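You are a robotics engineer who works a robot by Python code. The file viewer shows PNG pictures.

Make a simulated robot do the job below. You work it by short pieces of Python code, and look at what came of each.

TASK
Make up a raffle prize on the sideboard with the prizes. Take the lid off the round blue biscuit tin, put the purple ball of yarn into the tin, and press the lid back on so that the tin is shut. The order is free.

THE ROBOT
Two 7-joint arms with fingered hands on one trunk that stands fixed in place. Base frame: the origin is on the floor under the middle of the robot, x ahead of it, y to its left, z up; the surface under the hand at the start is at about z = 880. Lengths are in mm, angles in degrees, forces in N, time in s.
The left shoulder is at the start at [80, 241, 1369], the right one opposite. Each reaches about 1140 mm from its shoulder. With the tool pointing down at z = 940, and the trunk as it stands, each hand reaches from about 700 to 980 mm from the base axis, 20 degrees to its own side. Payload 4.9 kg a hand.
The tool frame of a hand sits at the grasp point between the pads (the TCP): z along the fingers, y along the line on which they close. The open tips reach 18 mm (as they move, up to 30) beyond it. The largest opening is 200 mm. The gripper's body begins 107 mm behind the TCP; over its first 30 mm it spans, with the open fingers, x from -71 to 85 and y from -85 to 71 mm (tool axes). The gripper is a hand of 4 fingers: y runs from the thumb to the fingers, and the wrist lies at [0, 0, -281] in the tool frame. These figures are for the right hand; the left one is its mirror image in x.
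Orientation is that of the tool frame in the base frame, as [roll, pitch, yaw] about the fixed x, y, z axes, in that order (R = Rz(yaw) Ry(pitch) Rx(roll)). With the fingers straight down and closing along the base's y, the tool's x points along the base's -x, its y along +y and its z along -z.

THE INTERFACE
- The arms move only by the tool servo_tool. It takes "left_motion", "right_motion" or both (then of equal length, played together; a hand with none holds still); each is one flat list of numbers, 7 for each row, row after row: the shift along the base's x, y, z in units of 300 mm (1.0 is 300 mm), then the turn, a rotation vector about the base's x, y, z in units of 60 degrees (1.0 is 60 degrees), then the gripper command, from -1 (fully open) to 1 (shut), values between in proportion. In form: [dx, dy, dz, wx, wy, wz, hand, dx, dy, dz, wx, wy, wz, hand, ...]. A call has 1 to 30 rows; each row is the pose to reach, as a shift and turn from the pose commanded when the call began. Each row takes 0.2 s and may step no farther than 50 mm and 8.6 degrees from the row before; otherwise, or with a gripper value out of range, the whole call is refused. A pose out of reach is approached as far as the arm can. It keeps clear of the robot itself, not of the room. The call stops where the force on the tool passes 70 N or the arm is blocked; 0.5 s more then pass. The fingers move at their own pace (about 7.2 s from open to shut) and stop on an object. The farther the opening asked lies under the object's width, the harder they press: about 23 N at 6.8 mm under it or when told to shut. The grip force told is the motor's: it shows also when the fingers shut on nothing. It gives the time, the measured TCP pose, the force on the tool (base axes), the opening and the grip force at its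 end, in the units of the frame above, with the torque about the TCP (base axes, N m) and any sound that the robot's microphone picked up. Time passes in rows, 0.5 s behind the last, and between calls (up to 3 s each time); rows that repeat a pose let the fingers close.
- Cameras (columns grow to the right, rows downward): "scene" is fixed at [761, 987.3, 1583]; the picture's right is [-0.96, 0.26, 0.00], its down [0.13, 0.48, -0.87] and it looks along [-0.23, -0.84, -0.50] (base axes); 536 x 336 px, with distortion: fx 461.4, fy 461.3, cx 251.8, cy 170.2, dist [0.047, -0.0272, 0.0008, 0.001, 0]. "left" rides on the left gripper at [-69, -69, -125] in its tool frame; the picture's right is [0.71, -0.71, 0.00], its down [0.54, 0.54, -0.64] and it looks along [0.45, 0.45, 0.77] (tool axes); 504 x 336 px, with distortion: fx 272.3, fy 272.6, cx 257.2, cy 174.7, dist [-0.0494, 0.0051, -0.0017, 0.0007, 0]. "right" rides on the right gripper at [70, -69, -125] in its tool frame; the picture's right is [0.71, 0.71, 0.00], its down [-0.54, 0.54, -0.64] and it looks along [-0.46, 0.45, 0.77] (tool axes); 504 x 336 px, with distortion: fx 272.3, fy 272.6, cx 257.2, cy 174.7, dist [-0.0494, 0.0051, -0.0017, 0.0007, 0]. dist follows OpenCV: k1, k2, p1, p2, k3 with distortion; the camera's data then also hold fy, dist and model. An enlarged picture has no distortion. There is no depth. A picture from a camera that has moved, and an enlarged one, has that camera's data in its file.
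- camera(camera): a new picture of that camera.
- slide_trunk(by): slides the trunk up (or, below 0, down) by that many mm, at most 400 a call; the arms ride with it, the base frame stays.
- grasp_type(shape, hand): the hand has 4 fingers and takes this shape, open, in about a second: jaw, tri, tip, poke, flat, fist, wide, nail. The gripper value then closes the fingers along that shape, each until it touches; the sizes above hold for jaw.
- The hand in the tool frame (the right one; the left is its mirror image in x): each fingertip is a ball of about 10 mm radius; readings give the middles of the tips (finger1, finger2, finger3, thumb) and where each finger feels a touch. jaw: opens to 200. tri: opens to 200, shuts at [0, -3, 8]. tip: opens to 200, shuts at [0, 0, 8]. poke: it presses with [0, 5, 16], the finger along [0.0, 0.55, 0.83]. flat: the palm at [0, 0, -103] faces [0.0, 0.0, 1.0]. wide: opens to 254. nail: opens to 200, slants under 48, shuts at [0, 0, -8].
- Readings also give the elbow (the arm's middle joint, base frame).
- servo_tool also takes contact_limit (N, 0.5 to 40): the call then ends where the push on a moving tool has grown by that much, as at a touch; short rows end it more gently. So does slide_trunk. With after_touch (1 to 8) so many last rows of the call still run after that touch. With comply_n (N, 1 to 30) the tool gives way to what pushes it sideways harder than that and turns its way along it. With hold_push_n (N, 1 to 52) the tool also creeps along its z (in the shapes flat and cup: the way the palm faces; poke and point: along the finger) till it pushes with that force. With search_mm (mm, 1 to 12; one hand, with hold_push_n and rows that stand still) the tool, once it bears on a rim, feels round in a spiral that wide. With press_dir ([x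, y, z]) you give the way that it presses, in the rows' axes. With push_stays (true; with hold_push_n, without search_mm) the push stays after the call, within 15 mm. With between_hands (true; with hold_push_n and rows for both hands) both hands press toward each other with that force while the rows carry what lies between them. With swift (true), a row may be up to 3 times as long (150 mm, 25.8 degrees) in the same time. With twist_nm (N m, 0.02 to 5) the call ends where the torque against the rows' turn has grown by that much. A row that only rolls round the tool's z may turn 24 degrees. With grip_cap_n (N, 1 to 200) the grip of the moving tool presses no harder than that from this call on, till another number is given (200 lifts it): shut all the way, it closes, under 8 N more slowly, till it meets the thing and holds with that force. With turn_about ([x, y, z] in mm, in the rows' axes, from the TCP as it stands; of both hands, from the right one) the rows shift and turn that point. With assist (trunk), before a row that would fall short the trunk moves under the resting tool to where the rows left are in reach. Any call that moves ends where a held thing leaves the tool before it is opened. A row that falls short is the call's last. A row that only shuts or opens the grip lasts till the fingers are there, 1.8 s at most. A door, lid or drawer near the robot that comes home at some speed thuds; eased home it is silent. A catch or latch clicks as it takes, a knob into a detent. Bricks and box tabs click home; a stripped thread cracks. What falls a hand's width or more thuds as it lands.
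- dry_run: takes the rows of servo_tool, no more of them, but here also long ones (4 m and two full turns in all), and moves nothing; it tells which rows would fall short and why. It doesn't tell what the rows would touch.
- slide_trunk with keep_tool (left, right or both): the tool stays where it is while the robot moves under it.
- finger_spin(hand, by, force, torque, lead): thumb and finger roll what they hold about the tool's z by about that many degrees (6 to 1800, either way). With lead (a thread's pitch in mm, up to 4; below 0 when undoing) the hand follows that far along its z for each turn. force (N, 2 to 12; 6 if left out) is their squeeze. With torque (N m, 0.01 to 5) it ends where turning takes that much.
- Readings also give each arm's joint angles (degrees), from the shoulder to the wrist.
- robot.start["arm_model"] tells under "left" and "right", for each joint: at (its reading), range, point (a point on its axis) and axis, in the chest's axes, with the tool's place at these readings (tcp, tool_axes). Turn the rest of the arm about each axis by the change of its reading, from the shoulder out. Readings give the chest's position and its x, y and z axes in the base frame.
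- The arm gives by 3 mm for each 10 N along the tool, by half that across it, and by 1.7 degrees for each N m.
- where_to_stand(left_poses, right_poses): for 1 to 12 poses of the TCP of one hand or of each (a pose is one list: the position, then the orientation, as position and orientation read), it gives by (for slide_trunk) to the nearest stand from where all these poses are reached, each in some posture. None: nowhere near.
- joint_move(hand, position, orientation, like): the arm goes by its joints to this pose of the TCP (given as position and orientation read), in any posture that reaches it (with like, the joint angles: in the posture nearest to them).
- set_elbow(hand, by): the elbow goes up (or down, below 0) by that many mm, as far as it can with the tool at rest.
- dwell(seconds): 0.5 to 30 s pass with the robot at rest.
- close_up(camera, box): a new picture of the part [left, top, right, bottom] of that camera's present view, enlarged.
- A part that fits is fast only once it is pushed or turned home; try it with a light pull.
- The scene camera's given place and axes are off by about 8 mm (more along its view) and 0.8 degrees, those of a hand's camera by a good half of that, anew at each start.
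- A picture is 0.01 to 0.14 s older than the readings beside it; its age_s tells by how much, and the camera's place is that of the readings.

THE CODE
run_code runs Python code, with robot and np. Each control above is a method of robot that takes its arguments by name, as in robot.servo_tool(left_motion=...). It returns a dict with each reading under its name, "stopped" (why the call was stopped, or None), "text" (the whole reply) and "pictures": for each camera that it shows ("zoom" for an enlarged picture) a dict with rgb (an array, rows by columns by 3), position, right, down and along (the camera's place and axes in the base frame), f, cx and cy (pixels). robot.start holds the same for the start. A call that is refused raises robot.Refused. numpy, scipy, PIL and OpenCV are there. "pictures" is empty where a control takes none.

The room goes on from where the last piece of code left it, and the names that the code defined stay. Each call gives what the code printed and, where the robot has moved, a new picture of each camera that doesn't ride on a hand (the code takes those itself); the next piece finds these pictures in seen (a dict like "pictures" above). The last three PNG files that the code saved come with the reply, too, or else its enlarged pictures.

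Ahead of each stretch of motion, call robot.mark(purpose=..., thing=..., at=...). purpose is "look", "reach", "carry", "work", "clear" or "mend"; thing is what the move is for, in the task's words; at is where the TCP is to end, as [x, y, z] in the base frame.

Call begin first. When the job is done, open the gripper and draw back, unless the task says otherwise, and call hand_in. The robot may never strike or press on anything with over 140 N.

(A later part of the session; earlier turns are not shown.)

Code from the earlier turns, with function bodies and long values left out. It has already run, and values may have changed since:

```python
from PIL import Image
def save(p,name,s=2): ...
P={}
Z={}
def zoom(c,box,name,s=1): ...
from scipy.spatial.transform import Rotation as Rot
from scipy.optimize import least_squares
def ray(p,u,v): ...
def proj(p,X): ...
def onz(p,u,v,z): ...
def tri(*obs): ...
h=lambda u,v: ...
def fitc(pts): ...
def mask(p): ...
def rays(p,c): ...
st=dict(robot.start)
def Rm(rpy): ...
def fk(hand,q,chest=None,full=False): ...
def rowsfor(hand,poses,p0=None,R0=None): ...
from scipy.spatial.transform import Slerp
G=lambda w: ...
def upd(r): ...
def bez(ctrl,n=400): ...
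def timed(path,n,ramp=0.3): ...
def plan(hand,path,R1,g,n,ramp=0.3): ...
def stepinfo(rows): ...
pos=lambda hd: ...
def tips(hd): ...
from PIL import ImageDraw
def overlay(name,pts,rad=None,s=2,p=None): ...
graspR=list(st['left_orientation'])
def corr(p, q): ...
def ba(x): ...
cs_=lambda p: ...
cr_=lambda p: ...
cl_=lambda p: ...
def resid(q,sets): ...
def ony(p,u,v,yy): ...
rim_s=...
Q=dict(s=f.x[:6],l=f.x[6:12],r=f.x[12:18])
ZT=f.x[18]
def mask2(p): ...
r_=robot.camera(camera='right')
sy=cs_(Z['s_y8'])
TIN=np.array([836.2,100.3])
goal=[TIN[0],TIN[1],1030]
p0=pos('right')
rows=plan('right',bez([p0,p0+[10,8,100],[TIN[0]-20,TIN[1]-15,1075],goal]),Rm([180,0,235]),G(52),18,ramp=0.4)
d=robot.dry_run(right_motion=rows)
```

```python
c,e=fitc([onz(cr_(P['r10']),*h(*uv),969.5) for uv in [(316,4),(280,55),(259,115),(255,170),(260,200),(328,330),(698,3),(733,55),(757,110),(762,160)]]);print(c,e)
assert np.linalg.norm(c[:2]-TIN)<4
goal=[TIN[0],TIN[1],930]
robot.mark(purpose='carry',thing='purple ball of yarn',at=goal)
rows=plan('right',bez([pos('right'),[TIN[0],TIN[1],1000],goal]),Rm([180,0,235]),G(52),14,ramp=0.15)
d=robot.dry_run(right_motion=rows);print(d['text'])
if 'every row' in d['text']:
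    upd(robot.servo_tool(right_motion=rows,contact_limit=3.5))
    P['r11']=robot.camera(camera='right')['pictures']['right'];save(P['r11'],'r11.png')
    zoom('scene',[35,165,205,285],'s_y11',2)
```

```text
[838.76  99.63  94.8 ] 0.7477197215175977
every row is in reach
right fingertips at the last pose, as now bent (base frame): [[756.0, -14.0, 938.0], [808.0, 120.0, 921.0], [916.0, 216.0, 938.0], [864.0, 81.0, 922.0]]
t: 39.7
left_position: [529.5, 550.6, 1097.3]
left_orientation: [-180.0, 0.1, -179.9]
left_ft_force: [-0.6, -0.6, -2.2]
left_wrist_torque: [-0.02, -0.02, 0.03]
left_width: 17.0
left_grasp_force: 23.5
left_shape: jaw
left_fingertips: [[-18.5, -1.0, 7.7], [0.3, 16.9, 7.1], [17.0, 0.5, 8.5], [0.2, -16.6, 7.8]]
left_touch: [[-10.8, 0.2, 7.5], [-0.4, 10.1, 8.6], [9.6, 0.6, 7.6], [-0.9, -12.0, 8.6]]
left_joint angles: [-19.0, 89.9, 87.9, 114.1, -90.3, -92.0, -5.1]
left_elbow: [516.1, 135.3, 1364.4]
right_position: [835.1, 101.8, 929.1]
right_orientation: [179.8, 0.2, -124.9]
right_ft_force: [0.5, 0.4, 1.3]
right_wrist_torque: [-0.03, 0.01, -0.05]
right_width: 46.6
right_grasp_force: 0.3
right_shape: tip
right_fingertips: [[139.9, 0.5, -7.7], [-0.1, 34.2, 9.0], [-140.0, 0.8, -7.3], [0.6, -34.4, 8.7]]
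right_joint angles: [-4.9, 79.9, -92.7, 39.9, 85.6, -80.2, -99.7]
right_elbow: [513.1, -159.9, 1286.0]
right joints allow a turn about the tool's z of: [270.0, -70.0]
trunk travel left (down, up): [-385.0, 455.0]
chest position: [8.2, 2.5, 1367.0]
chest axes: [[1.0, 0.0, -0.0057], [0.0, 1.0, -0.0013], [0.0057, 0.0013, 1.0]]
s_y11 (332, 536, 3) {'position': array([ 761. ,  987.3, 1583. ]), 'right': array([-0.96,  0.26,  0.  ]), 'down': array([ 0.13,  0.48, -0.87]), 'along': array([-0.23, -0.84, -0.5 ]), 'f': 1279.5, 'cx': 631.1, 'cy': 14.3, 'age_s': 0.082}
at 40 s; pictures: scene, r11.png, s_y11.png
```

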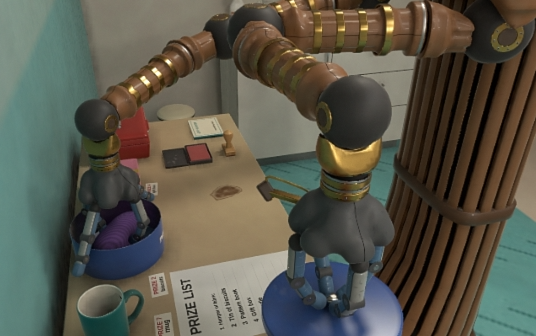

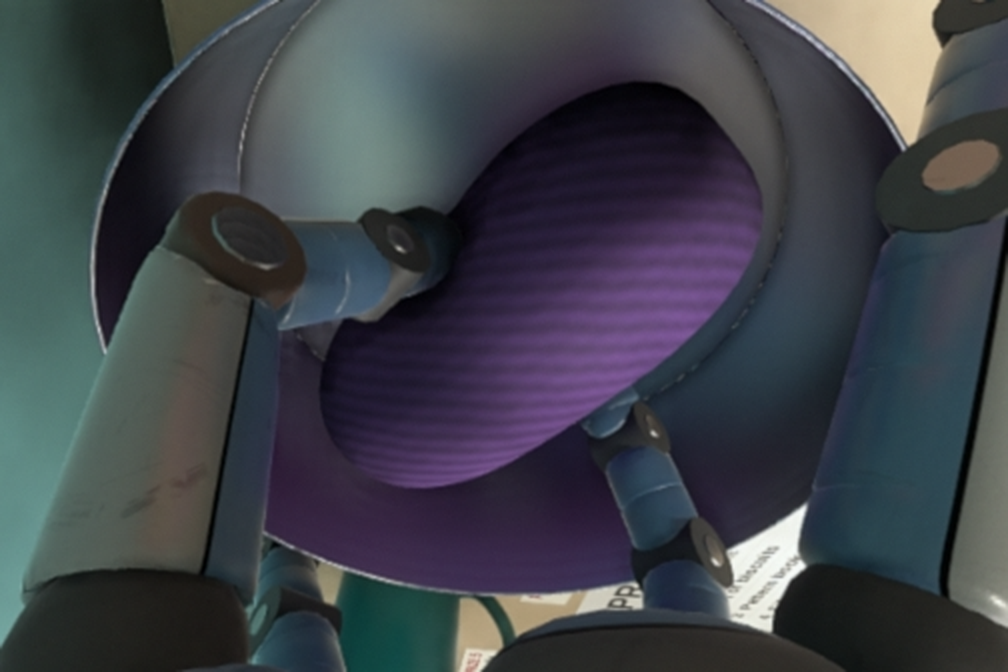

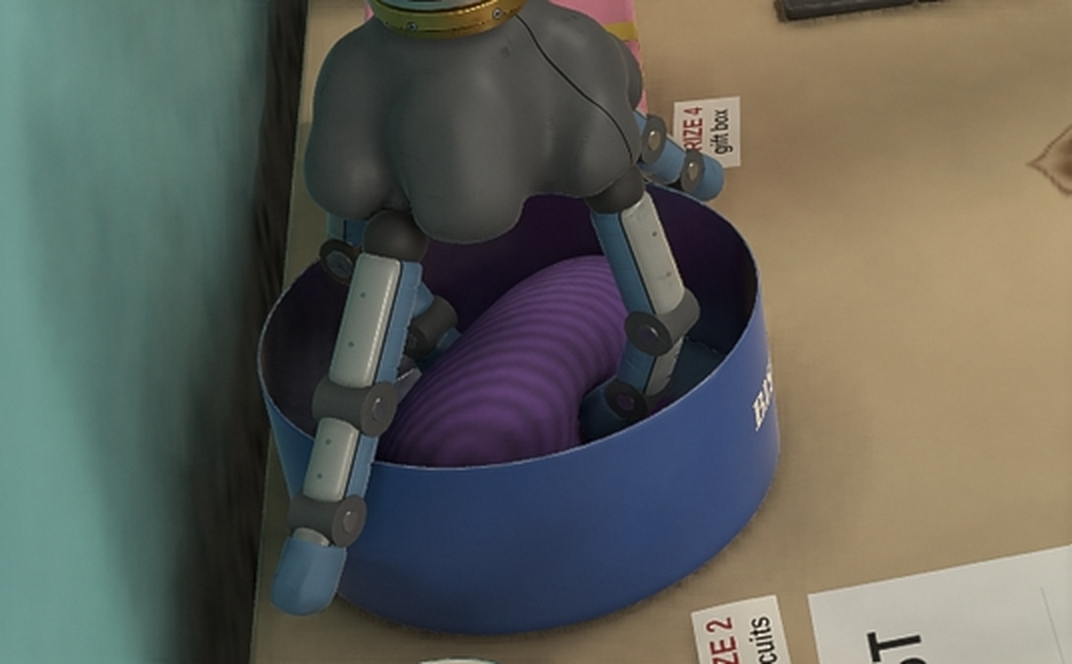

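```python
goal=[730,-280,1200]
robot.mark(purpose='clear',thing='purple ball of yarn',at=goal)
upd(robot.servo_tool(right_motion=[0,0,0,0,0,0,G(86)],grip_cap_n=200))
P['r12']=robot.camera(camera='right')['pictures']['right'];save(P['r12'],'r12.png')
if st['right_width']>82:
    p0=pos('right');up=p0+[0.5,-0.8,75]
    path=np.vstack([np.linspace(p0,up,40)[:-1],bez([up,up+[0,0,70],[800,-20,1150],goal])])
    pts,u=timed(path,20,0.45)
    R0=Rm(st['right_orientation']);sl=Slerp([0,1],Rot.concatenate([R0,Rm([180,0,210])]))
    rows=rowsfor('right',[(p,sl(float(np.clip((x-.2)/.8,0,1))),G(86)) for p,x in zip(pts,u)])
    print(stepinfo(rows));d=robot.dry_run(right_motion=rows);print(d['text'])
    if 'every row' in d['text']:
        upd(robot.servo_tool(right_motion=rows))
        P['r13']=robot.camera(camera='right')['pictures']['right'];save(P['r13'],'r13.png')
zoom('scene',[55,185,185,285],'s_tin13',2)
```

```text
t: 41.0
left_position: [529.5, 550.6, 1097.3]
left_orientation: [-180.0, 0.1, -179.9]
left_ft_force: [0.1, 0.3, -1.5]
left_mean force: [-0.22, 0.05, -1.19]
left_wrist_torque: [0.01, 0.0, 0.01]
left_width: 17.0
left_grasp_force: 23.4
left_shape: jaw
left_fingertips: [[-18.4, 1.0, 7.8], [0.3, 16.9, 7.1], [17.0, 0.5, 8.5], [0.2, -16.6, 7.8]]
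left_touch: [[-11.2, 0.4, 7.1], [0.1, 10.9, 7.3], [9.9, 0.2, 8.3], [-1.2, -11.0, 9.4]]
left_joint angles: [-19.0, 89.9, 87.9, 114.1, -90.3, -92.0, -5.1]
left_elbow: [516.1, 135.3, 1364.4]
right_position: [835.6, 101.8, 928.5]
right_orientation: [179.8, 0.2, -124.9]
right_ft_force: [-0.1, -0.3, -0.4]
right_mean force: [0.02, -0.02, 0.48]
right_wrist_torque: [-0.01, -0.02, 0.0]
right_width: 84.8
right_grasp_force: 0.1
right_shape: tip
right_fingertips: [[141.6, 1.1, -9.2], [-0.2, 52.5, 9.5], [-145.6, -0.2, -13.2], [0.4, -52.7, 9.6]]
right_joint angles: [-4.9, 79.9, -92.8, 40.0, 85.6, -80.1, -99.6]
right_elbow: [515.1, -157.9, 1287.1]
right joints allow a turn about the tool's z of: [270.0, -70.0]
trunk travel left (down, up): [-385.0, 455.0]
chest position: [8.4, 2.5, 1367.0]
chest axes: [[1.0, 0.0, -0.0058], [0.0, 1.0, -0.0013], [0.0058, 0.0013, 1.0]]
(np.float64(39.94093549093121), np.float64(2.3287861140671167))
every row is in reach
right fingertips at the last pose, as now bent (base frame): [[608.0, -352.0, 1211.0], [704.0, -235.0, 1192.0], [857.0, -208.0, 1214.0], [757.0, -327.0, 1192.0]]
t: 46.2
left_position: [529.5, 549.6, 1098.5]
left_orientation: [179.9, 0.1, -179.9]
left_ft_force: [0.8, -0.3, -1.4]
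left_wrist_torque: [0.02, 0.01, -0.01]
left_width: 17.3
left_grasp_force: 22.5
left_shape: jaw
left_fingertips: [[-18.4, 1.0, 7.8], [0.3, 16.9, 7.1], [17.0, 0.5, 8.5], [0.3, -17.5, 6.8]]
left_touch: [[-11.1, 0.1, 8.9], [-1.1, 11.4, 7.5], [9.7, -0.1, 7.0], [-1.0, -11.0, 9.1]]
left_joint angles: [-18.9, 89.8, 87.9, 114.0, -90.3, -91.9, -5.0]
left_elbow: [516.1, 135.3, 1364.4]
right_position: [731.5, -282.0, 1201.1]
right_orientation: [179.7, -0.5, -149.9]
right_ft_force: [-0.2, -0.5, 0.6]
right_wrist_torque: [-0.01, -0.01, -0.01]
right_width: 84.9
right_grasp_force: 0.0
right_shape: tip
right_fingertips: [[143.9, 0.3, -10.8], [-0.2, 52.5, 9.5], [-145.6, -0.2, -13.2], [0.4, -52.7, 9.6]]
right_joint angles: [47.8, 97.6, -83.0, 91.9, 97.9, -96.9, -75.1]
right_elbow: [411.2, -541.5, 1433.5]
right joints allow a turn about the tool's z of: [250.0, -90.0]
trunk travel left (down, up): [-385.0, 455.0]
chest position: [7.5, -0.5, 1367.1]
chest axes: [[1.0, 0.0, -0.0053], [0.0, 1.0, 0.0005], [0.0053, -0.0005, 1.0]]
s_tin13 (332, 536, 3) {'position': array([ 761. ,  987.3, 1583. ]), 'right': array([-0.96,  0.26,  0.  ]), 'down': array([ 0.13,  0.48, -0.87]), 'along': array([-0.23, -0.84, -0.5 ]), 'f': 1534.8, 'cx': 703.9, 'cy': -48.7, 'age_s': 0.095}
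at 46 s; pictures: scene, r12.png, r13.png, s_tin13.png
```

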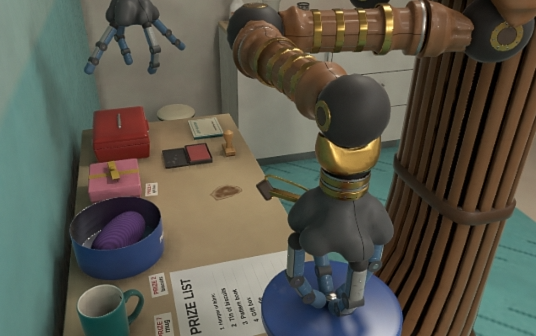

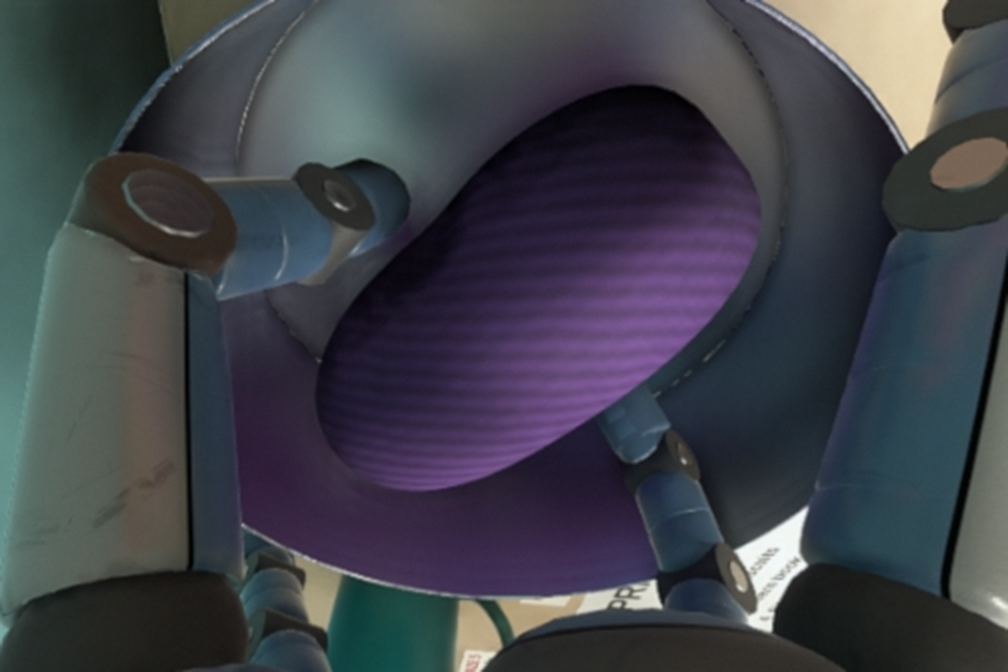

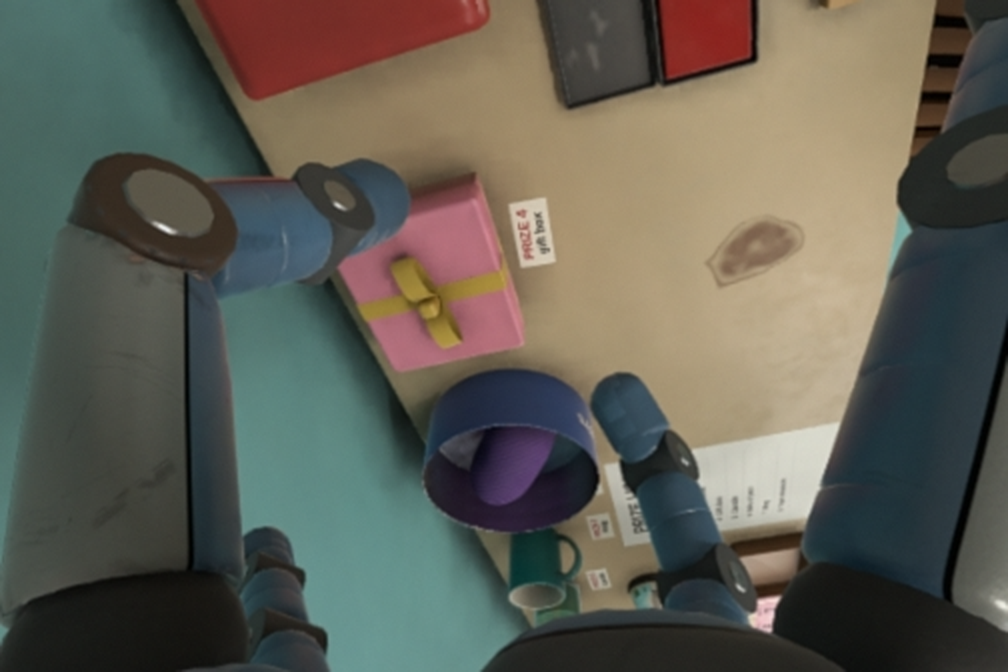

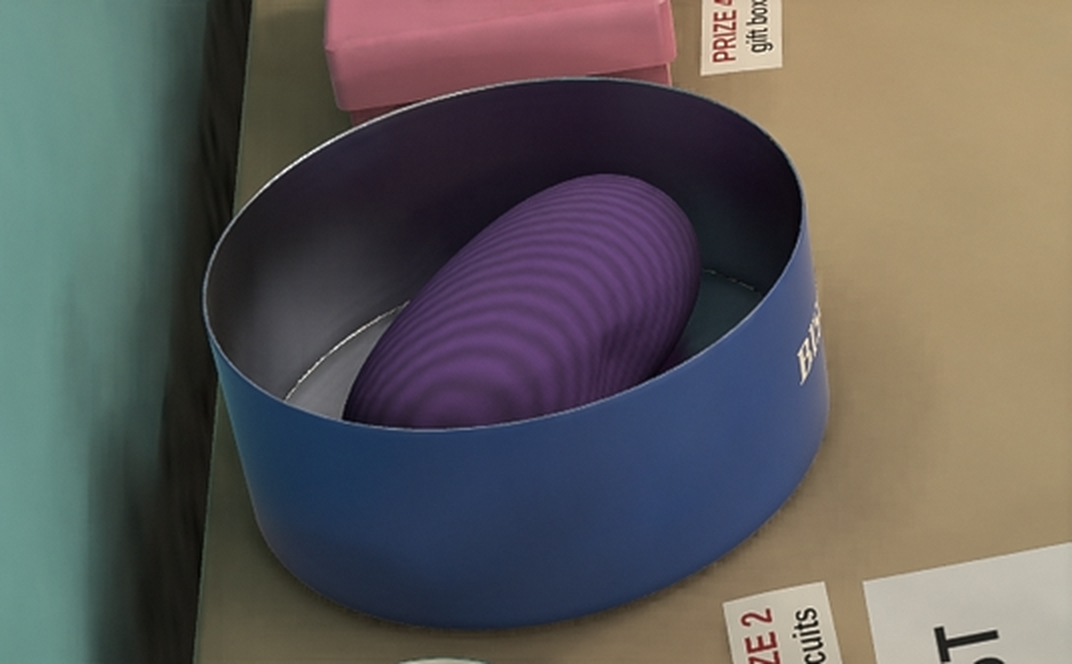

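```python
from scipy.ndimage import map_coordinates, gaussian_filter
P['l13']=robot.camera(camera='left')['pictures']['left']
def toolcam(p):
    o=dict(p);B=np.array([P['left']['right'],P['left']['down'],P['left']['along']]).T
    al=np.array([69,69,116.5]);al=al/np.linalg.norm(al);ri=np.array([1,-1,0])/2**.5
    o['position']=np.array([-69.,-69,-125]);o['right']=ri;o['along']=al;o['down']=np.cross(al,ri)
    return corr(o,Q['l'])
def circ(q,R,t):
    return Rot.from_rotvec(np.radians([q[3],q[4],0])).apply(np.c_[R*np.cos(t),R*np.sin(t),0*t])+q[:3]
def edges(p,q,R,w=7):
    a=np.asarray(p['rgb']).astype(float);a=gaussian_filter(a,(.6,.6,0))
    t=np.linspace(0,2*np.pi,360,endpoint=False);U=proj(p,circ(q,R,t));N=proj(p,circ(q,R+1,t))-U
    Tn=proj(p,circ(q,R,t+.001))-U;Tn/=np.linalg.norm(Tn,axis=1)[:,None];N-=Tn*(N*Tn).sum(1)[:,None];N/=np.linalg.norm(N,axis=1)[:,None]
    out=[];ss=np.linspace(-w,w,8*w+1)
    for u,n in zip(U,N):
        x,yv=u*2
        ok=(x<330 and 12<yv<265) or (x>740 and 12<yv<235) or (470<x<590 and yv>440) or (357<x<380 and yv>400) or (685<x<722 and yv>395)
        if not ok: continue
        S=u+ss[:,None]*n
        pr=np.array([map_coordinates(a[...,k],[S[:,1],S[:,0]],order=3,mode='nearest') for k in range(3)])
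        g=np.linalg.norm(np.gradient(pr,axis=1),axis=0);out.append(S[np.argmax(g)])
    return np.array(out)
def fitlid(p,E,R,q0,fixR=True):
    D=np.array([ray(p,*e)[1] for e in E]);o=p['position']
    def res(q):
        n=Rot.from_rotvec(np.radians([q[3],q[4],0])).apply([0,0,1]);X=o+D*(((q[:3]-o)@n)/(D@n))[:,None]
        return np.linalg.norm(X-q[:3],axis=1)-R
    f=least_squares(res,q0,loss='soft_l1',f_scale=.2);return f.x,np.median(np.abs(f.fun))
L={}
for k in ('l3','l5','l13'):
    p=toolcam(P[k]);q=np.array([0,0,19.,0,0])
    for w in (8,4):
        E=edges(p,q,97,w);q,e=fitlid(p,E,97,q)
    L[k]=q;print(k,q,e,len(E))
    im=Image.fromarray(np.asarray(p['rgb']).astype(np.uint8)).resize((1008,672),Image.LANCZOS);d=ImageDraw.Draw(im)
    for u,v in E*2+.5: d.ellipse([u-1,v-1,u+1,v+1],fill='red')
    if k!='l5': im.save(k+'e.png')
zoom('left',[170,90,360,240],'l_knob13',2)
```

```text
l3 [-1.59 -2.88 22.1  -0.06  0.5 ] 0.10342436976399938 134
l5 [-0.97 -2.07 22.41 -2.77  1.34] 0.2590697601470566 134
l13 [-0.86 -1.89 22.27 -2.44  0.73] 0.26722409747901565 134
l_knob13 (332, 504, 3) {'position': array([ 597.9,  482.6, 1223.9]), 'right': array([-0.71, -0.71, -0.  ]), 'down': array([-0.54,  0.54,  0.64]), 'along': array([-0.45,  0.46, -0.77]), 'f': 596.8, 'cx': 234.6, 'cy': 187.0, 'age_s': 0.036}
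at 46 s; pictures: l3e.png, l13e.png, l_knob13.png
```

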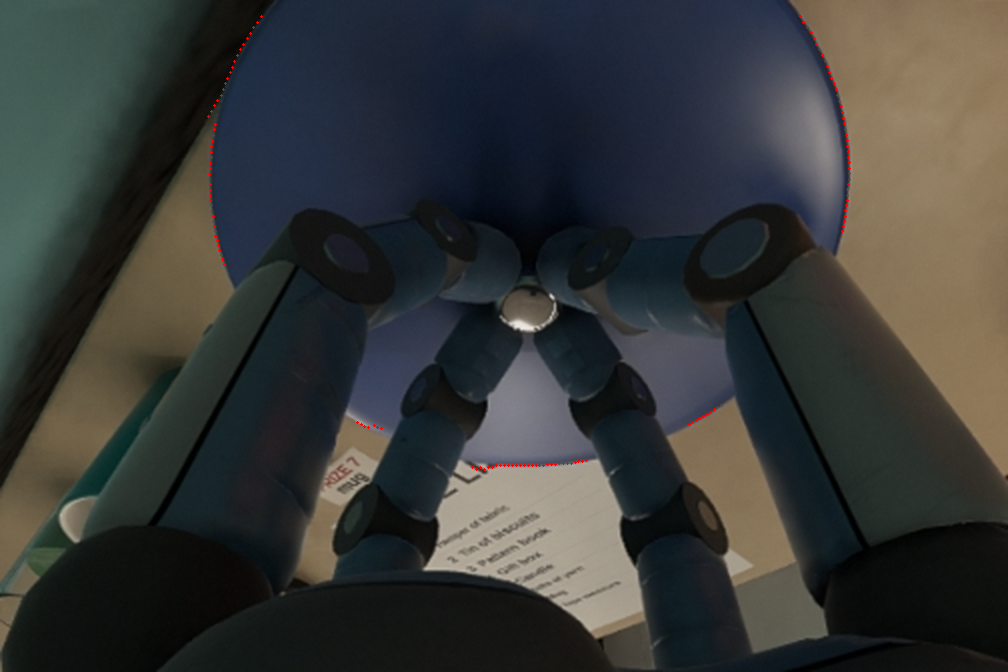

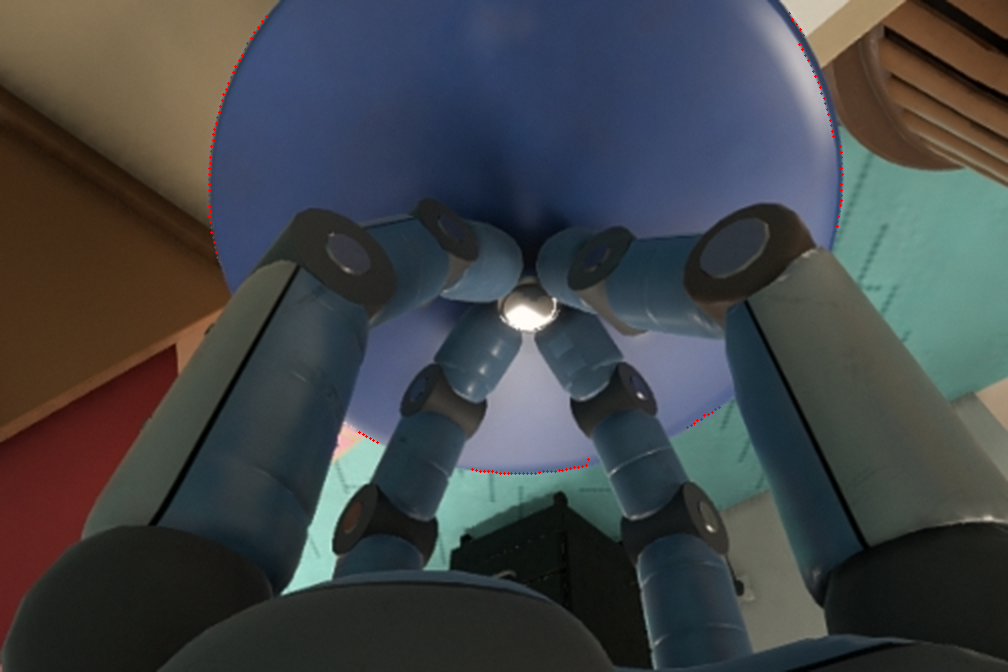

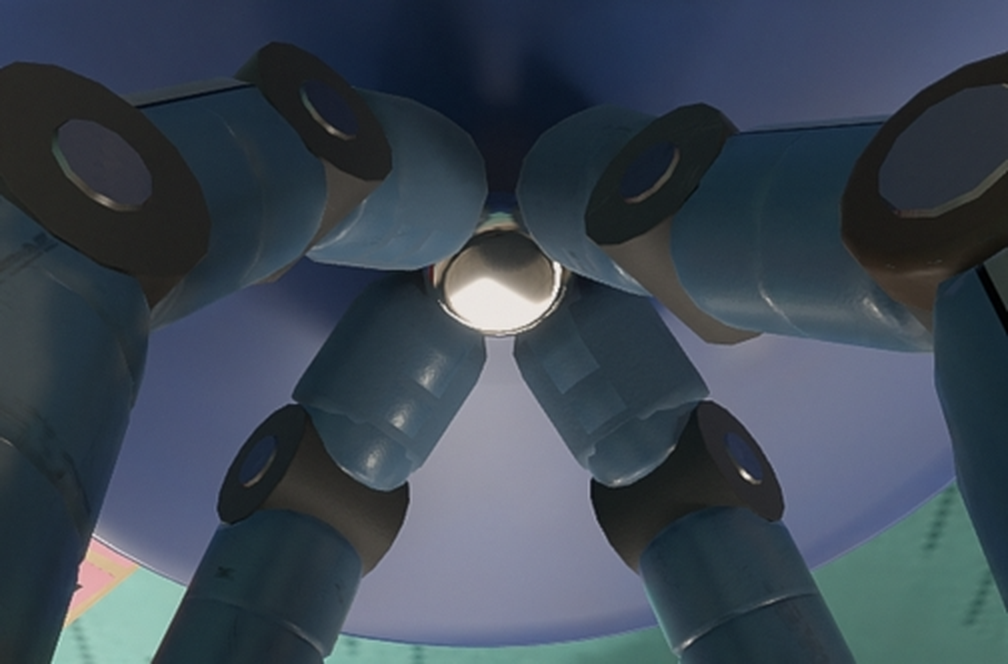

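```python
dq=L['l13']-L['l3']
Rl=Rm(graspR)*Rot.from_rotvec(np.radians([dq[3],dq[4],0])).inv()
print(Rl.as_euler('xyz',degrees=True))
goal=np.array([836.8,100.7,1011])
up=goal+[0,0,10]
path=np.vstack([bez([pos('left'),[760,210,1105],up+[0,0,80],up])[:-1],np.linspace(up,goal,10)])
pts,u=timed(path,22,0.45)
sl=Slerp([0,1],Rot.concatenate([Rm(st['left_orientation']),Rl]))
rows=rowsfor('left',[(p,sl(min(1,x/.85)),1) for p,x in zip(pts,u)])
print(stepinfo(rows));d=robot.dry_run(left_motion=rows);print(d['text'])
if 'every row' in d['text']:
    robot.mark(purpose='carry',thing='lid of the round blue biscuit tin',at=[836.5,100.7,990])
    upd(robot.servo_tool(left_motion=rows))
    P['l14']=robot.camera(camera='left')['pictures']['left']
    p=toolcam(P['l14']);q=np.array([0,0,19.,0,0])
    for w in (8,4):
        E=edges(p,q,97,w);q,e=fitlid(p,E,97,q)
    print(q,e);L['l14']=q;save(P['l14'],'l14.png')
    zoom('right',[195,180,315,280],'r_tin14',2)
    zoom('scene',[55,185,185,285],'s_tin14',2)
```

```text
[-177.72    0.33 -179.9 ]
(np.float64(39.66854096268456), np.float64(0.18958520218555455))
every row is in reach
left fingertips at the last pose, as now bent (base frame): [[855.0, 100.0, 1004.0], [837.0, 117.0, 1004.0], [820.0, 100.0, 1004.0], [837.0, 83.0, 1006.0]]
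t: 51.9
left_position: [836.3, 99.6, 1011.6]
left_orientation: [-177.6, 0.4, -179.8]
left_ft_force: [0.1, 0.4, -0.5]
left_wrist_torque: [-0.01, 0.03, -0.02]
left_width: 17.3
left_grasp_force: 23.1
left_shape: jaw
left_fingertips: [[-18.4, 1.0, 7.8], [0.3, 16.9, 7.1], [17.0, 0.5, 8.5], [0.3, -17.5, 6.8]]
left_touch: [[-10.3, -0.2, 7.7], [0.3, 10.8, 8.0], [9.7, 0.4, 8.1], [-0.3, -11.3, 8.4]]
left_joint angles: [-42.1, 84.9, 91.9, 67.4, -83.4, -86.8, 64.3]
left_elbow: [435.4, -28.5, 1326.3]
right_position: [731.2, -281.7, 1201.0]
right_orientation: [179.7, -0.5, -149.9]
right_ft_force: [-0.5, 0.0, -0.5]
right_wrist_torque: [0.02, -0.01, 0.0]
right_width: 84.9
right_grasp_force: 0.0
right_shape: tip
right_fingertips: [[143.9, 0.3, -10.8], [-0.2, 52.5, 9.5], [-145.6, -0.2, -13.2], [0.4, -52.7, 9.6]]
right_joint angles: [47.7, 97.7, -83.0, 92.1, 98.0, -97.0, -74.9]
right_elbow: [408.7, -537.6, 1433.3]
left joints allow a turn about the tool's z of: [240.0, -100.0]
trunk travel left (down, up): [-385.0, 455.0]
chest position: [7.1, -3.0, 1366.5]
chest axes: [[1.0, 0.0, -0.0057], [0.0, 1.0, 0.002], [0.0057, -0.002, 1.0]]
[-1.29 -2.31 22.12 -2.5   1.  ] 0.10970988087340316
r_tin14 (332, 504, 3) {'position': array([ 708.3, -376.6, 1326.3]), 'right': array([-0.97,  0.26,  0.01]), 'down': array([0.2 , 0.74, 0.64]), 'along': array([ 0.16,  0.62, -0.77]), 'f': 892.6, 'cx': 259.5, 'cy': -17.3, 'age_s': 0.027}
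s_tin14 (332, 536, 3) {'position': array([ 761. ,  987.3, 1583. ]), 'right': array([-0.96,  0.26,  0.  ]), 'down': array([ 0.13,  0.48, -0.87]), 'along': array([-0.23, -0.84, -0.5 ]), 'f': 1534.8, 'cx': 703.9, 'cy': -48.7, 'age_s': 0.067}
at 52 s; pictures: scene, l14.png, r_tin14.png, s_tin14.png
```

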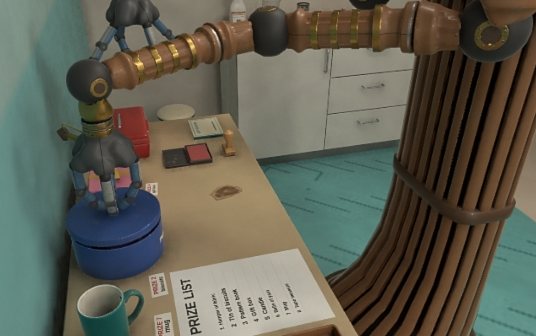

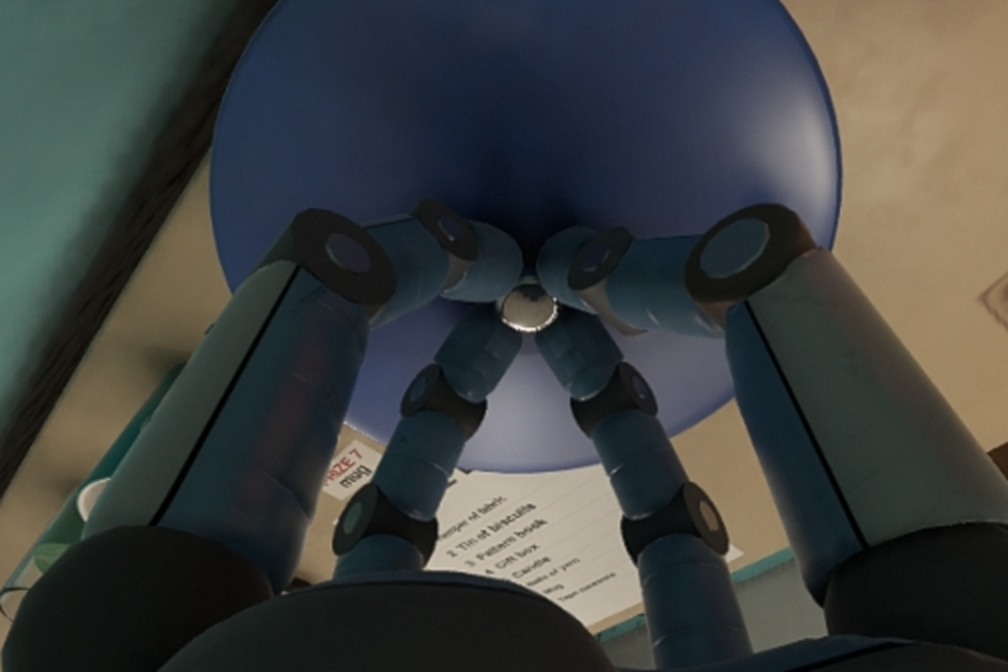

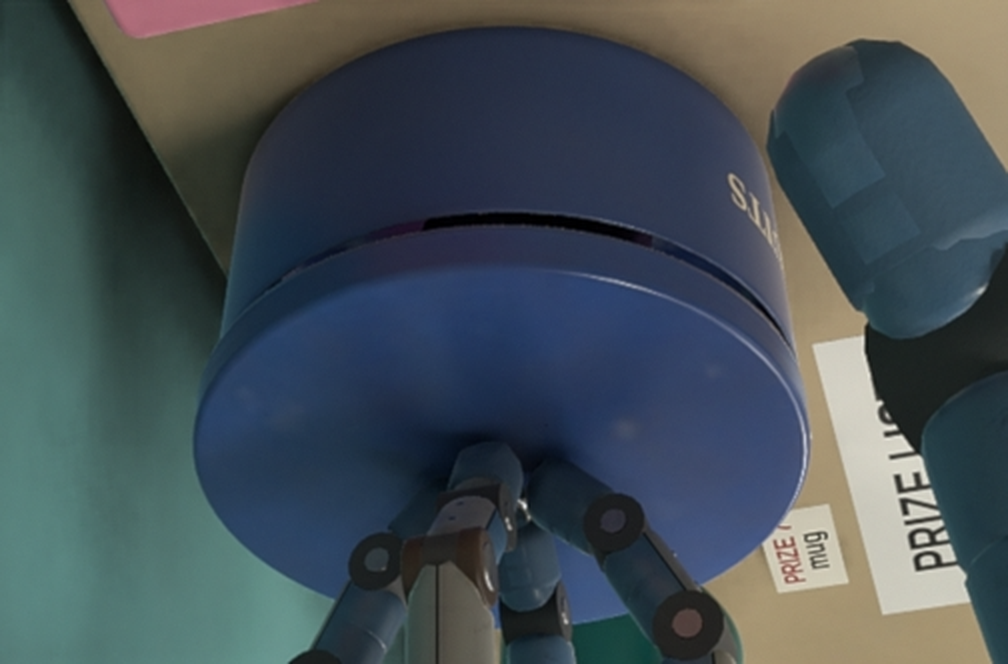

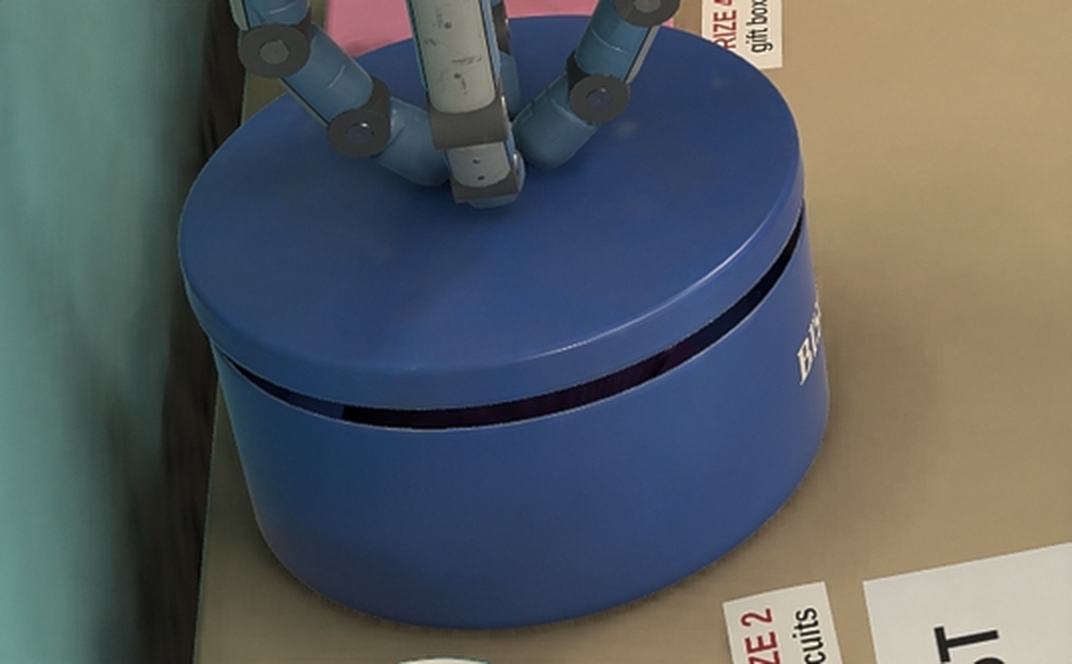

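```python
def edgefit(p,c,z,R,trange,w=4,fixR=False,it=2):
    a=gaussian_filter(np.asarray(p['rgb']).astype(float),(.6,.6,0));c=np.array(c,float)
    t=np.radians(np.concatenate([np.arange(x,yv,1.5) for x,yv in trange]))
    for _ in range(it):
        C=lambda R,t:np.c_[c[0]+R*np.cos(t),c[1]+R*np.sin(t),z+0*t]
        U=proj(p,C(R,t));Tn=proj(p,C(R,t+.001))-U;Tn/=np.linalg.norm(Tn,axis=1)[:,None];N=np.c_[-Tn[:,1],Tn[:,0]]
        ss=np.linspace(-w,w,8*w+1);E=[]
        for u,n in zip(U,N):
            S=u+ss[:,None]*n;pr=np.array([map_coordinates(a[...,k],[S[:,1],S[:,0]],order=1,mode='nearest') for k in range(3)])
            g=gaussian_filter(np.linalg.norm(np.gradient(pr,axis=1),axis=0),2);E.append(onz(p,*S[np.argmax(g)],z)[:2])
        E=np.array(E)
        f=least_squares(lambda q:np.r_[np.linalg.norm(E-q[:2],axis=1)-(R if fixR else q[2]),1e-4*(q[2]-R)],[*c,R],loss='soft_l1',f_scale=.2)
        c=f.x[:2];R=f.x[2];w=2
    return f.x,round(float(np.median(np.abs(f.fun))),2)
far=[(195,228),(325,355)]
print('lid start',edgefit(cs_(Z['s_tin']),[835,101],969,98.5,[(195,355)]))
print('lid start fixed',edgefit(cs_(Z['s_tin']),[835,101],969,98.3,far,fixR=True))
print('lid +8',edgefit(cs_(Z['s_tin4']),[836,101],969+8.4,98.3,far,fixR=True))
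print('lid now',edgefit(cs_(Z['s_tin14']),[836,101],969+22.2,98.3,far,fixR=True))
for k in ('s_tin','s_tin3','s_tin14'): print('base',k,edgefit(cs_(Z[k]),[835,101],ZT+1,96,[(25,165)],fixR=True))
print('rim',edgefit(cs_(Z['s_tin13']),[836,102],969.5,96.3,[(0,360)]))
zoom('scene',[60,215,120,255],'gl',2);zoom('scene',[120,205,180,245],'gr',2)
```

```text
lid start (array([834.85,  98.48,  98.28]), 0.12)
lid start fixed (array([834.81,  98.68,  98.3 ]), 0.08)
lid +8 (array([835.5 , 100.99,  98.3 ]), 0.24)
lid now (array([837.28,  96.11,  98.3 ]), 0.12)
base s_tin (array([834.77,  99.61,  96.  ]), 0.11)
base s_tin3 (array([834.74,  99.58,  96.  ]), 0.13)
base s_tin14 (array([836.04, 100.42,  96.  ]), 0.16)
rim (array([835.9 , 102.94,  95.71]), 0.38)
gl (332, 536, 3) {'position': array([ 761. ,  987.3, 1583. ]), 'right': array([-0.96,  0.26,  0.  ]), 'down': array([ 0.13,  0.48, -0.87]), 'along': array([-0.23, -0.84, -0.5 ]), 'f': 3830.4, 'cx': 1603.8, 'cy': -368.8, 'age_s': 0.067}
gr (332, 536, 3) {'position': array([ 761. ,  987.3, 1583. ]), 'right': array([-0.96,  0.26,  0.  ]), 'down': array([ 0.13,  0.48, -0.87]), 'along': array([-0.23, -0.84, -0.5 ]), 'f': 3830.4, 'cx': 1110.7, 'cy': -288.0, 'age_s': 0.067}
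at 52 s; pictures: gl.png, gr.png
```

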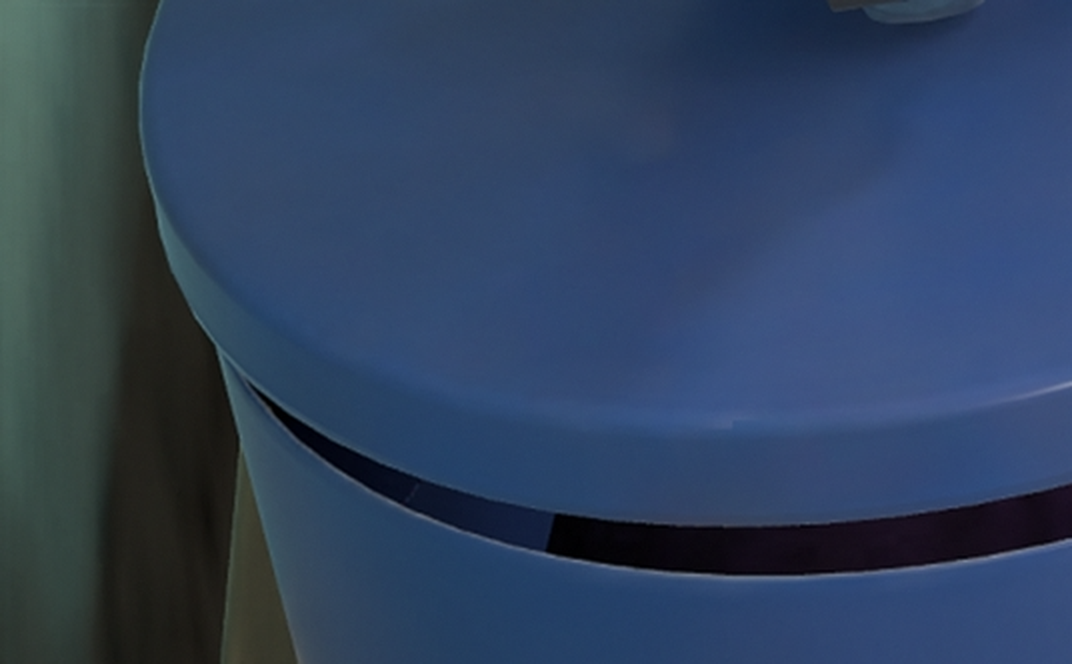

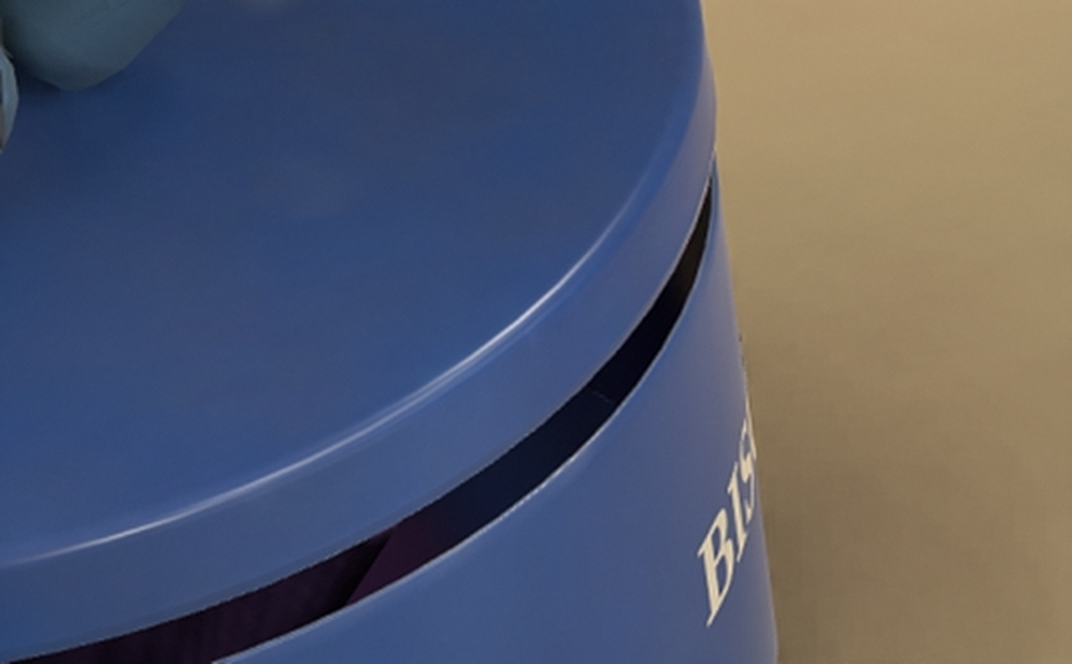

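```python
rows=[]
for k in (0.3,0.7,1): rows+=[-1.1*k/300,2.0*k/300,-6*k/300,0,0,0,1]
upd(robot.servo_tool(left_motion=rows))
zoom('right',[195,180,315,280],'r_tin15',2)
zoom('scene',[55,185,185,285],'s_tin15',2)
print('lid now',edgefit(cs_(Z['s_tin15']),[836,99],969+pos('left')[2]-989.4,98.3,far,fixR=True))
```

```text
t: 53.0
left_position: [836.6, 101.6, 1006.3]
left_orientation: [-177.6, 0.4, -179.8]
left_ft_force: [-0.6, 1.2, -0.8]
left_wrist_torque: [0.01, 0.03, 0.04]
left_width: 17.4
left_grasp_force: 22.8
left_shape: jaw
left_fingertips: [[-18.4, 1.0, 7.8], [0.3, 16.9, 7.1], [17.0, 0.5, 8.5], [0.7, -17.0, 7.5]]
left_touch: [[-11.3, 0.0, 7.7], [0.1, 11.0, 7.6], [10.2, -0.5, 8.3], [-0.9, -10.9, 8.3]]
left_joint angles: [-42.0, 84.5, 92.0, 67.7, -83.1, -86.6, 63.9]
left_elbow: [440.2, -26.5, 1324.1]
right_position: [731.2, -281.9, 1201.0]
right_orientation: [179.7, -0.5, -149.9]
right_ft_force: [-0.4, 0.4, -0.5]
right_wrist_torque: [0.04, -0.02, 0.0]
right_width: 84.9
right_grasp_force: 0.0
right_shape: tip
right_fingertips: [[143.9, 0.3, -10.8], [-0.2, 52.5, 9.5], [-145.6, -0.2, -13.2], [0.4, -52.7, 9.6]]
right_joint angles: [47.7, 97.7, -83.0, 92.1, 98.0, -97.0, -74.9]
right_elbow: [408.7, -537.6, 1433.3]
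left joints allow a turn about the tool's z of: [240.0, -100.0]
trunk travel left (down, up): [-385.0, 455.0]
chest position: [7.1, -3.0, 1366.5]
chest axes: [[1.0, 0.0, -0.0057], [0.0, 1.0, 0.0021], [0.0057, -0.0021, 1.0]]
r_tin15 (332, 504, 3) {'position': array([ 708.3, -376.7, 1326.3]), 'right': array([-0.97,  0.26,  0.01]), 'down': array([0.2 , 0.74, 0.64]), 'along': array([ 0.16,  0.62, -0.77]), 'f': 892.6, 'cx': 259.5, 'cy': -17.3, 'age_s': 0.025}
s_tin15 (332, 536, 3) {'position': array([ 761. ,  987.3, 1583. ]), 'right': array([-0.96,  0.26,  0.  ]), 'down': array([ 0.13,  0.48, -0.87]), 'along': array([-0.23, -0.84, -0.5 ]), 'f': 1534.8, 'cx': 703.9, 'cy': -48.7, 'age_s': 0.098}
lid now (array([836.44,  98.7 ,  98.3 ]), 0.04)
at 53 s; pictures: scene, r_tin15.png, s_tin15.png
```

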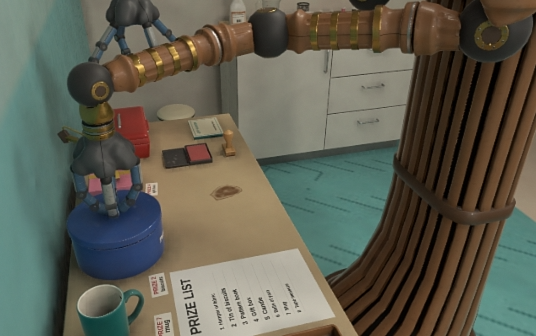

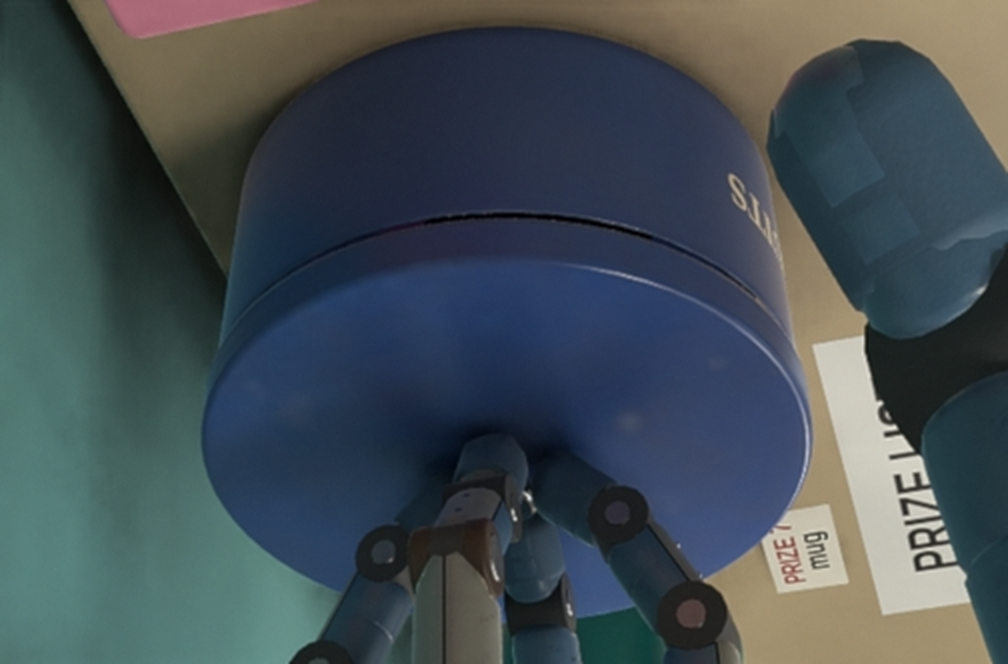

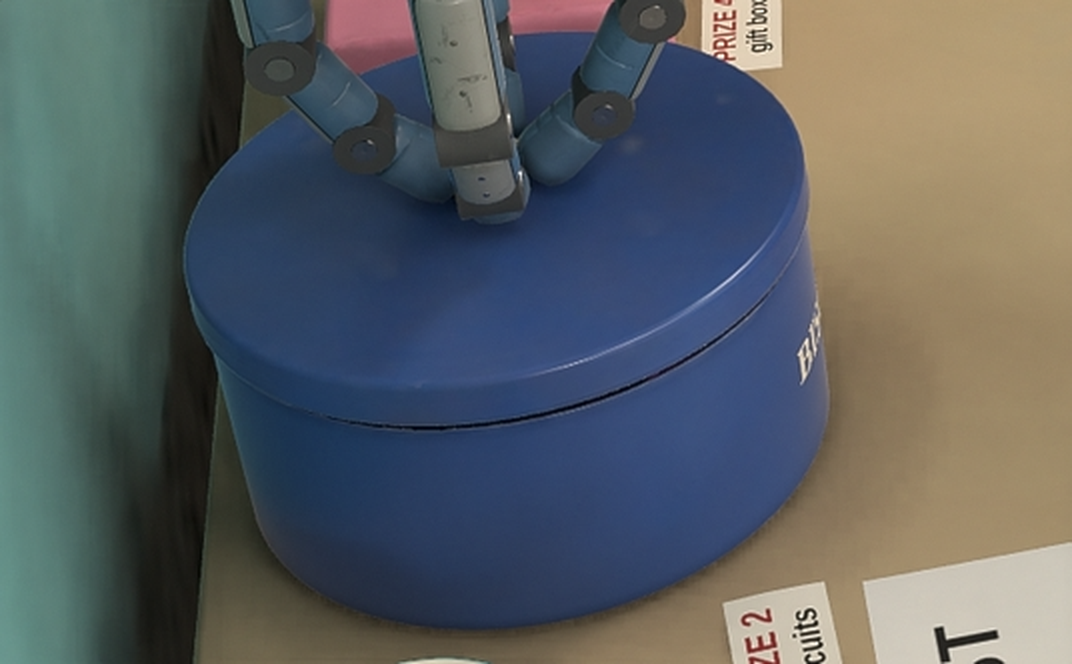

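```python
robot.mark(purpose='work',thing='lid of the round blue biscuit tin',at=[836.3,101.4,988.5])
rows=[]
for z in np.arange(2,21,2): rows+=[-0.3/300,-0.2/300,-z/300,0,0,0,1]
upd(robot.servo_tool(left_motion=rows,contact_limit=6))
zoom('right',[195,180,315,280],'r_tin16',2)
zoom('scene',[55,185,185,285],'s_tin16',2)
print('lid now',edgefit(cs_(Z['s_tin16']),[836,99],969+pos('left')[2]-989.4,98.3,far,fixR=True))
```

```text
t: 55.8
left_position: [835.3, 100.6, 989.8]
left_orientation: [-177.5, 0.6, 180.0]
left_ft_force: [0.9, -1.2, 0.0]
left_wrist_torque: [-0.06, -0.05, -0.05]
left_width: 17.0
left_grasp_force: 22.5
left_shape: jaw
left_fingertips: [[-18.4, 1.0, 7.8], [0.3, 16.9, 7.1], [17.0, 0.5, 8.5], [0.7, -17.0, 7.5]]
left_touch: [[-10.3, -0.2, 7.1], [-0.6, 11.5, 7.6], [10.0, -1.0, 8.2], [-0.7, -11.7, 7.9]]
left_joint angles: [-41.9, 83.7, 93.1, 67.4, -82.7, -85.1, 63.9]
left_elbow: [439.8, -26.5, 1317.0]
right_position: [731.3, -281.9, 1200.8]
right_orientation: [179.6, -0.5, -149.9]
right_ft_force: [0.1, -0.6, -0.7]
right_wrist_torque: [-0.01, 0.0, -0.02]
right_width: 84.9
right_grasp_force: 0.1
right_shape: tip
right_fingertips: [[143.9, 0.3, -10.8], [-0.2, 52.5, 9.5], [-145.6, -0.2, -13.2], [0.4, -52.7, 9.6]]
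right_joint angles: [47.6, 97.7, -83.0, 92.1, 97.9, -96.9, -74.9]
right_elbow: [409.3, -542.9, 1431.5]
left joints allow a turn about the tool's z of: [240.0, -100.0]
trunk travel left (down, up): [-386.0, 454.0]
chest position: [8.1, -2.8, 1366.8]
chest axes: [[1.0, 0.0, -0.0057], [0.0, 1.0, 0.0022], [0.0057, -0.0022, 1.0]]
stopped in row 10 (left hand): the force on the tool changed by as much as was asked; the commanded pose now lies on the row's line, as far along as the tool got
r_tin16 (332, 504, 3) {'position': array([ 708.5, -376.7, 1326.1]), 'right': array([-0.97,  0.26,  0.01]), 'down': array([0.2 , 0.74, 0.64]), 'along': array([ 0.16,  0.62, -0.77]), 'f': 892.6, 'cx': 259.5, 'cy': -17.3, 'age_s': 0.046}
s_tin16 (332, 536, 3) {'position': array([ 761. ,  987.3, 1583. ]), 'right': array([-0.96,  0.26,  0.  ]), 'down': array([ 0.13,  0.48, -0.87]), 'along': array([-0.23, -0.84, -0.5 ]), 'f': 1534.8, 'cx': 703.9, 'cy': -48.7, 'age_s': 0.052}
lid now (array([836.11,  98.67,  98.3 ]), 0.07)
at 56 s; pictures: scene, r_tin16.png, s_tin16.png
```

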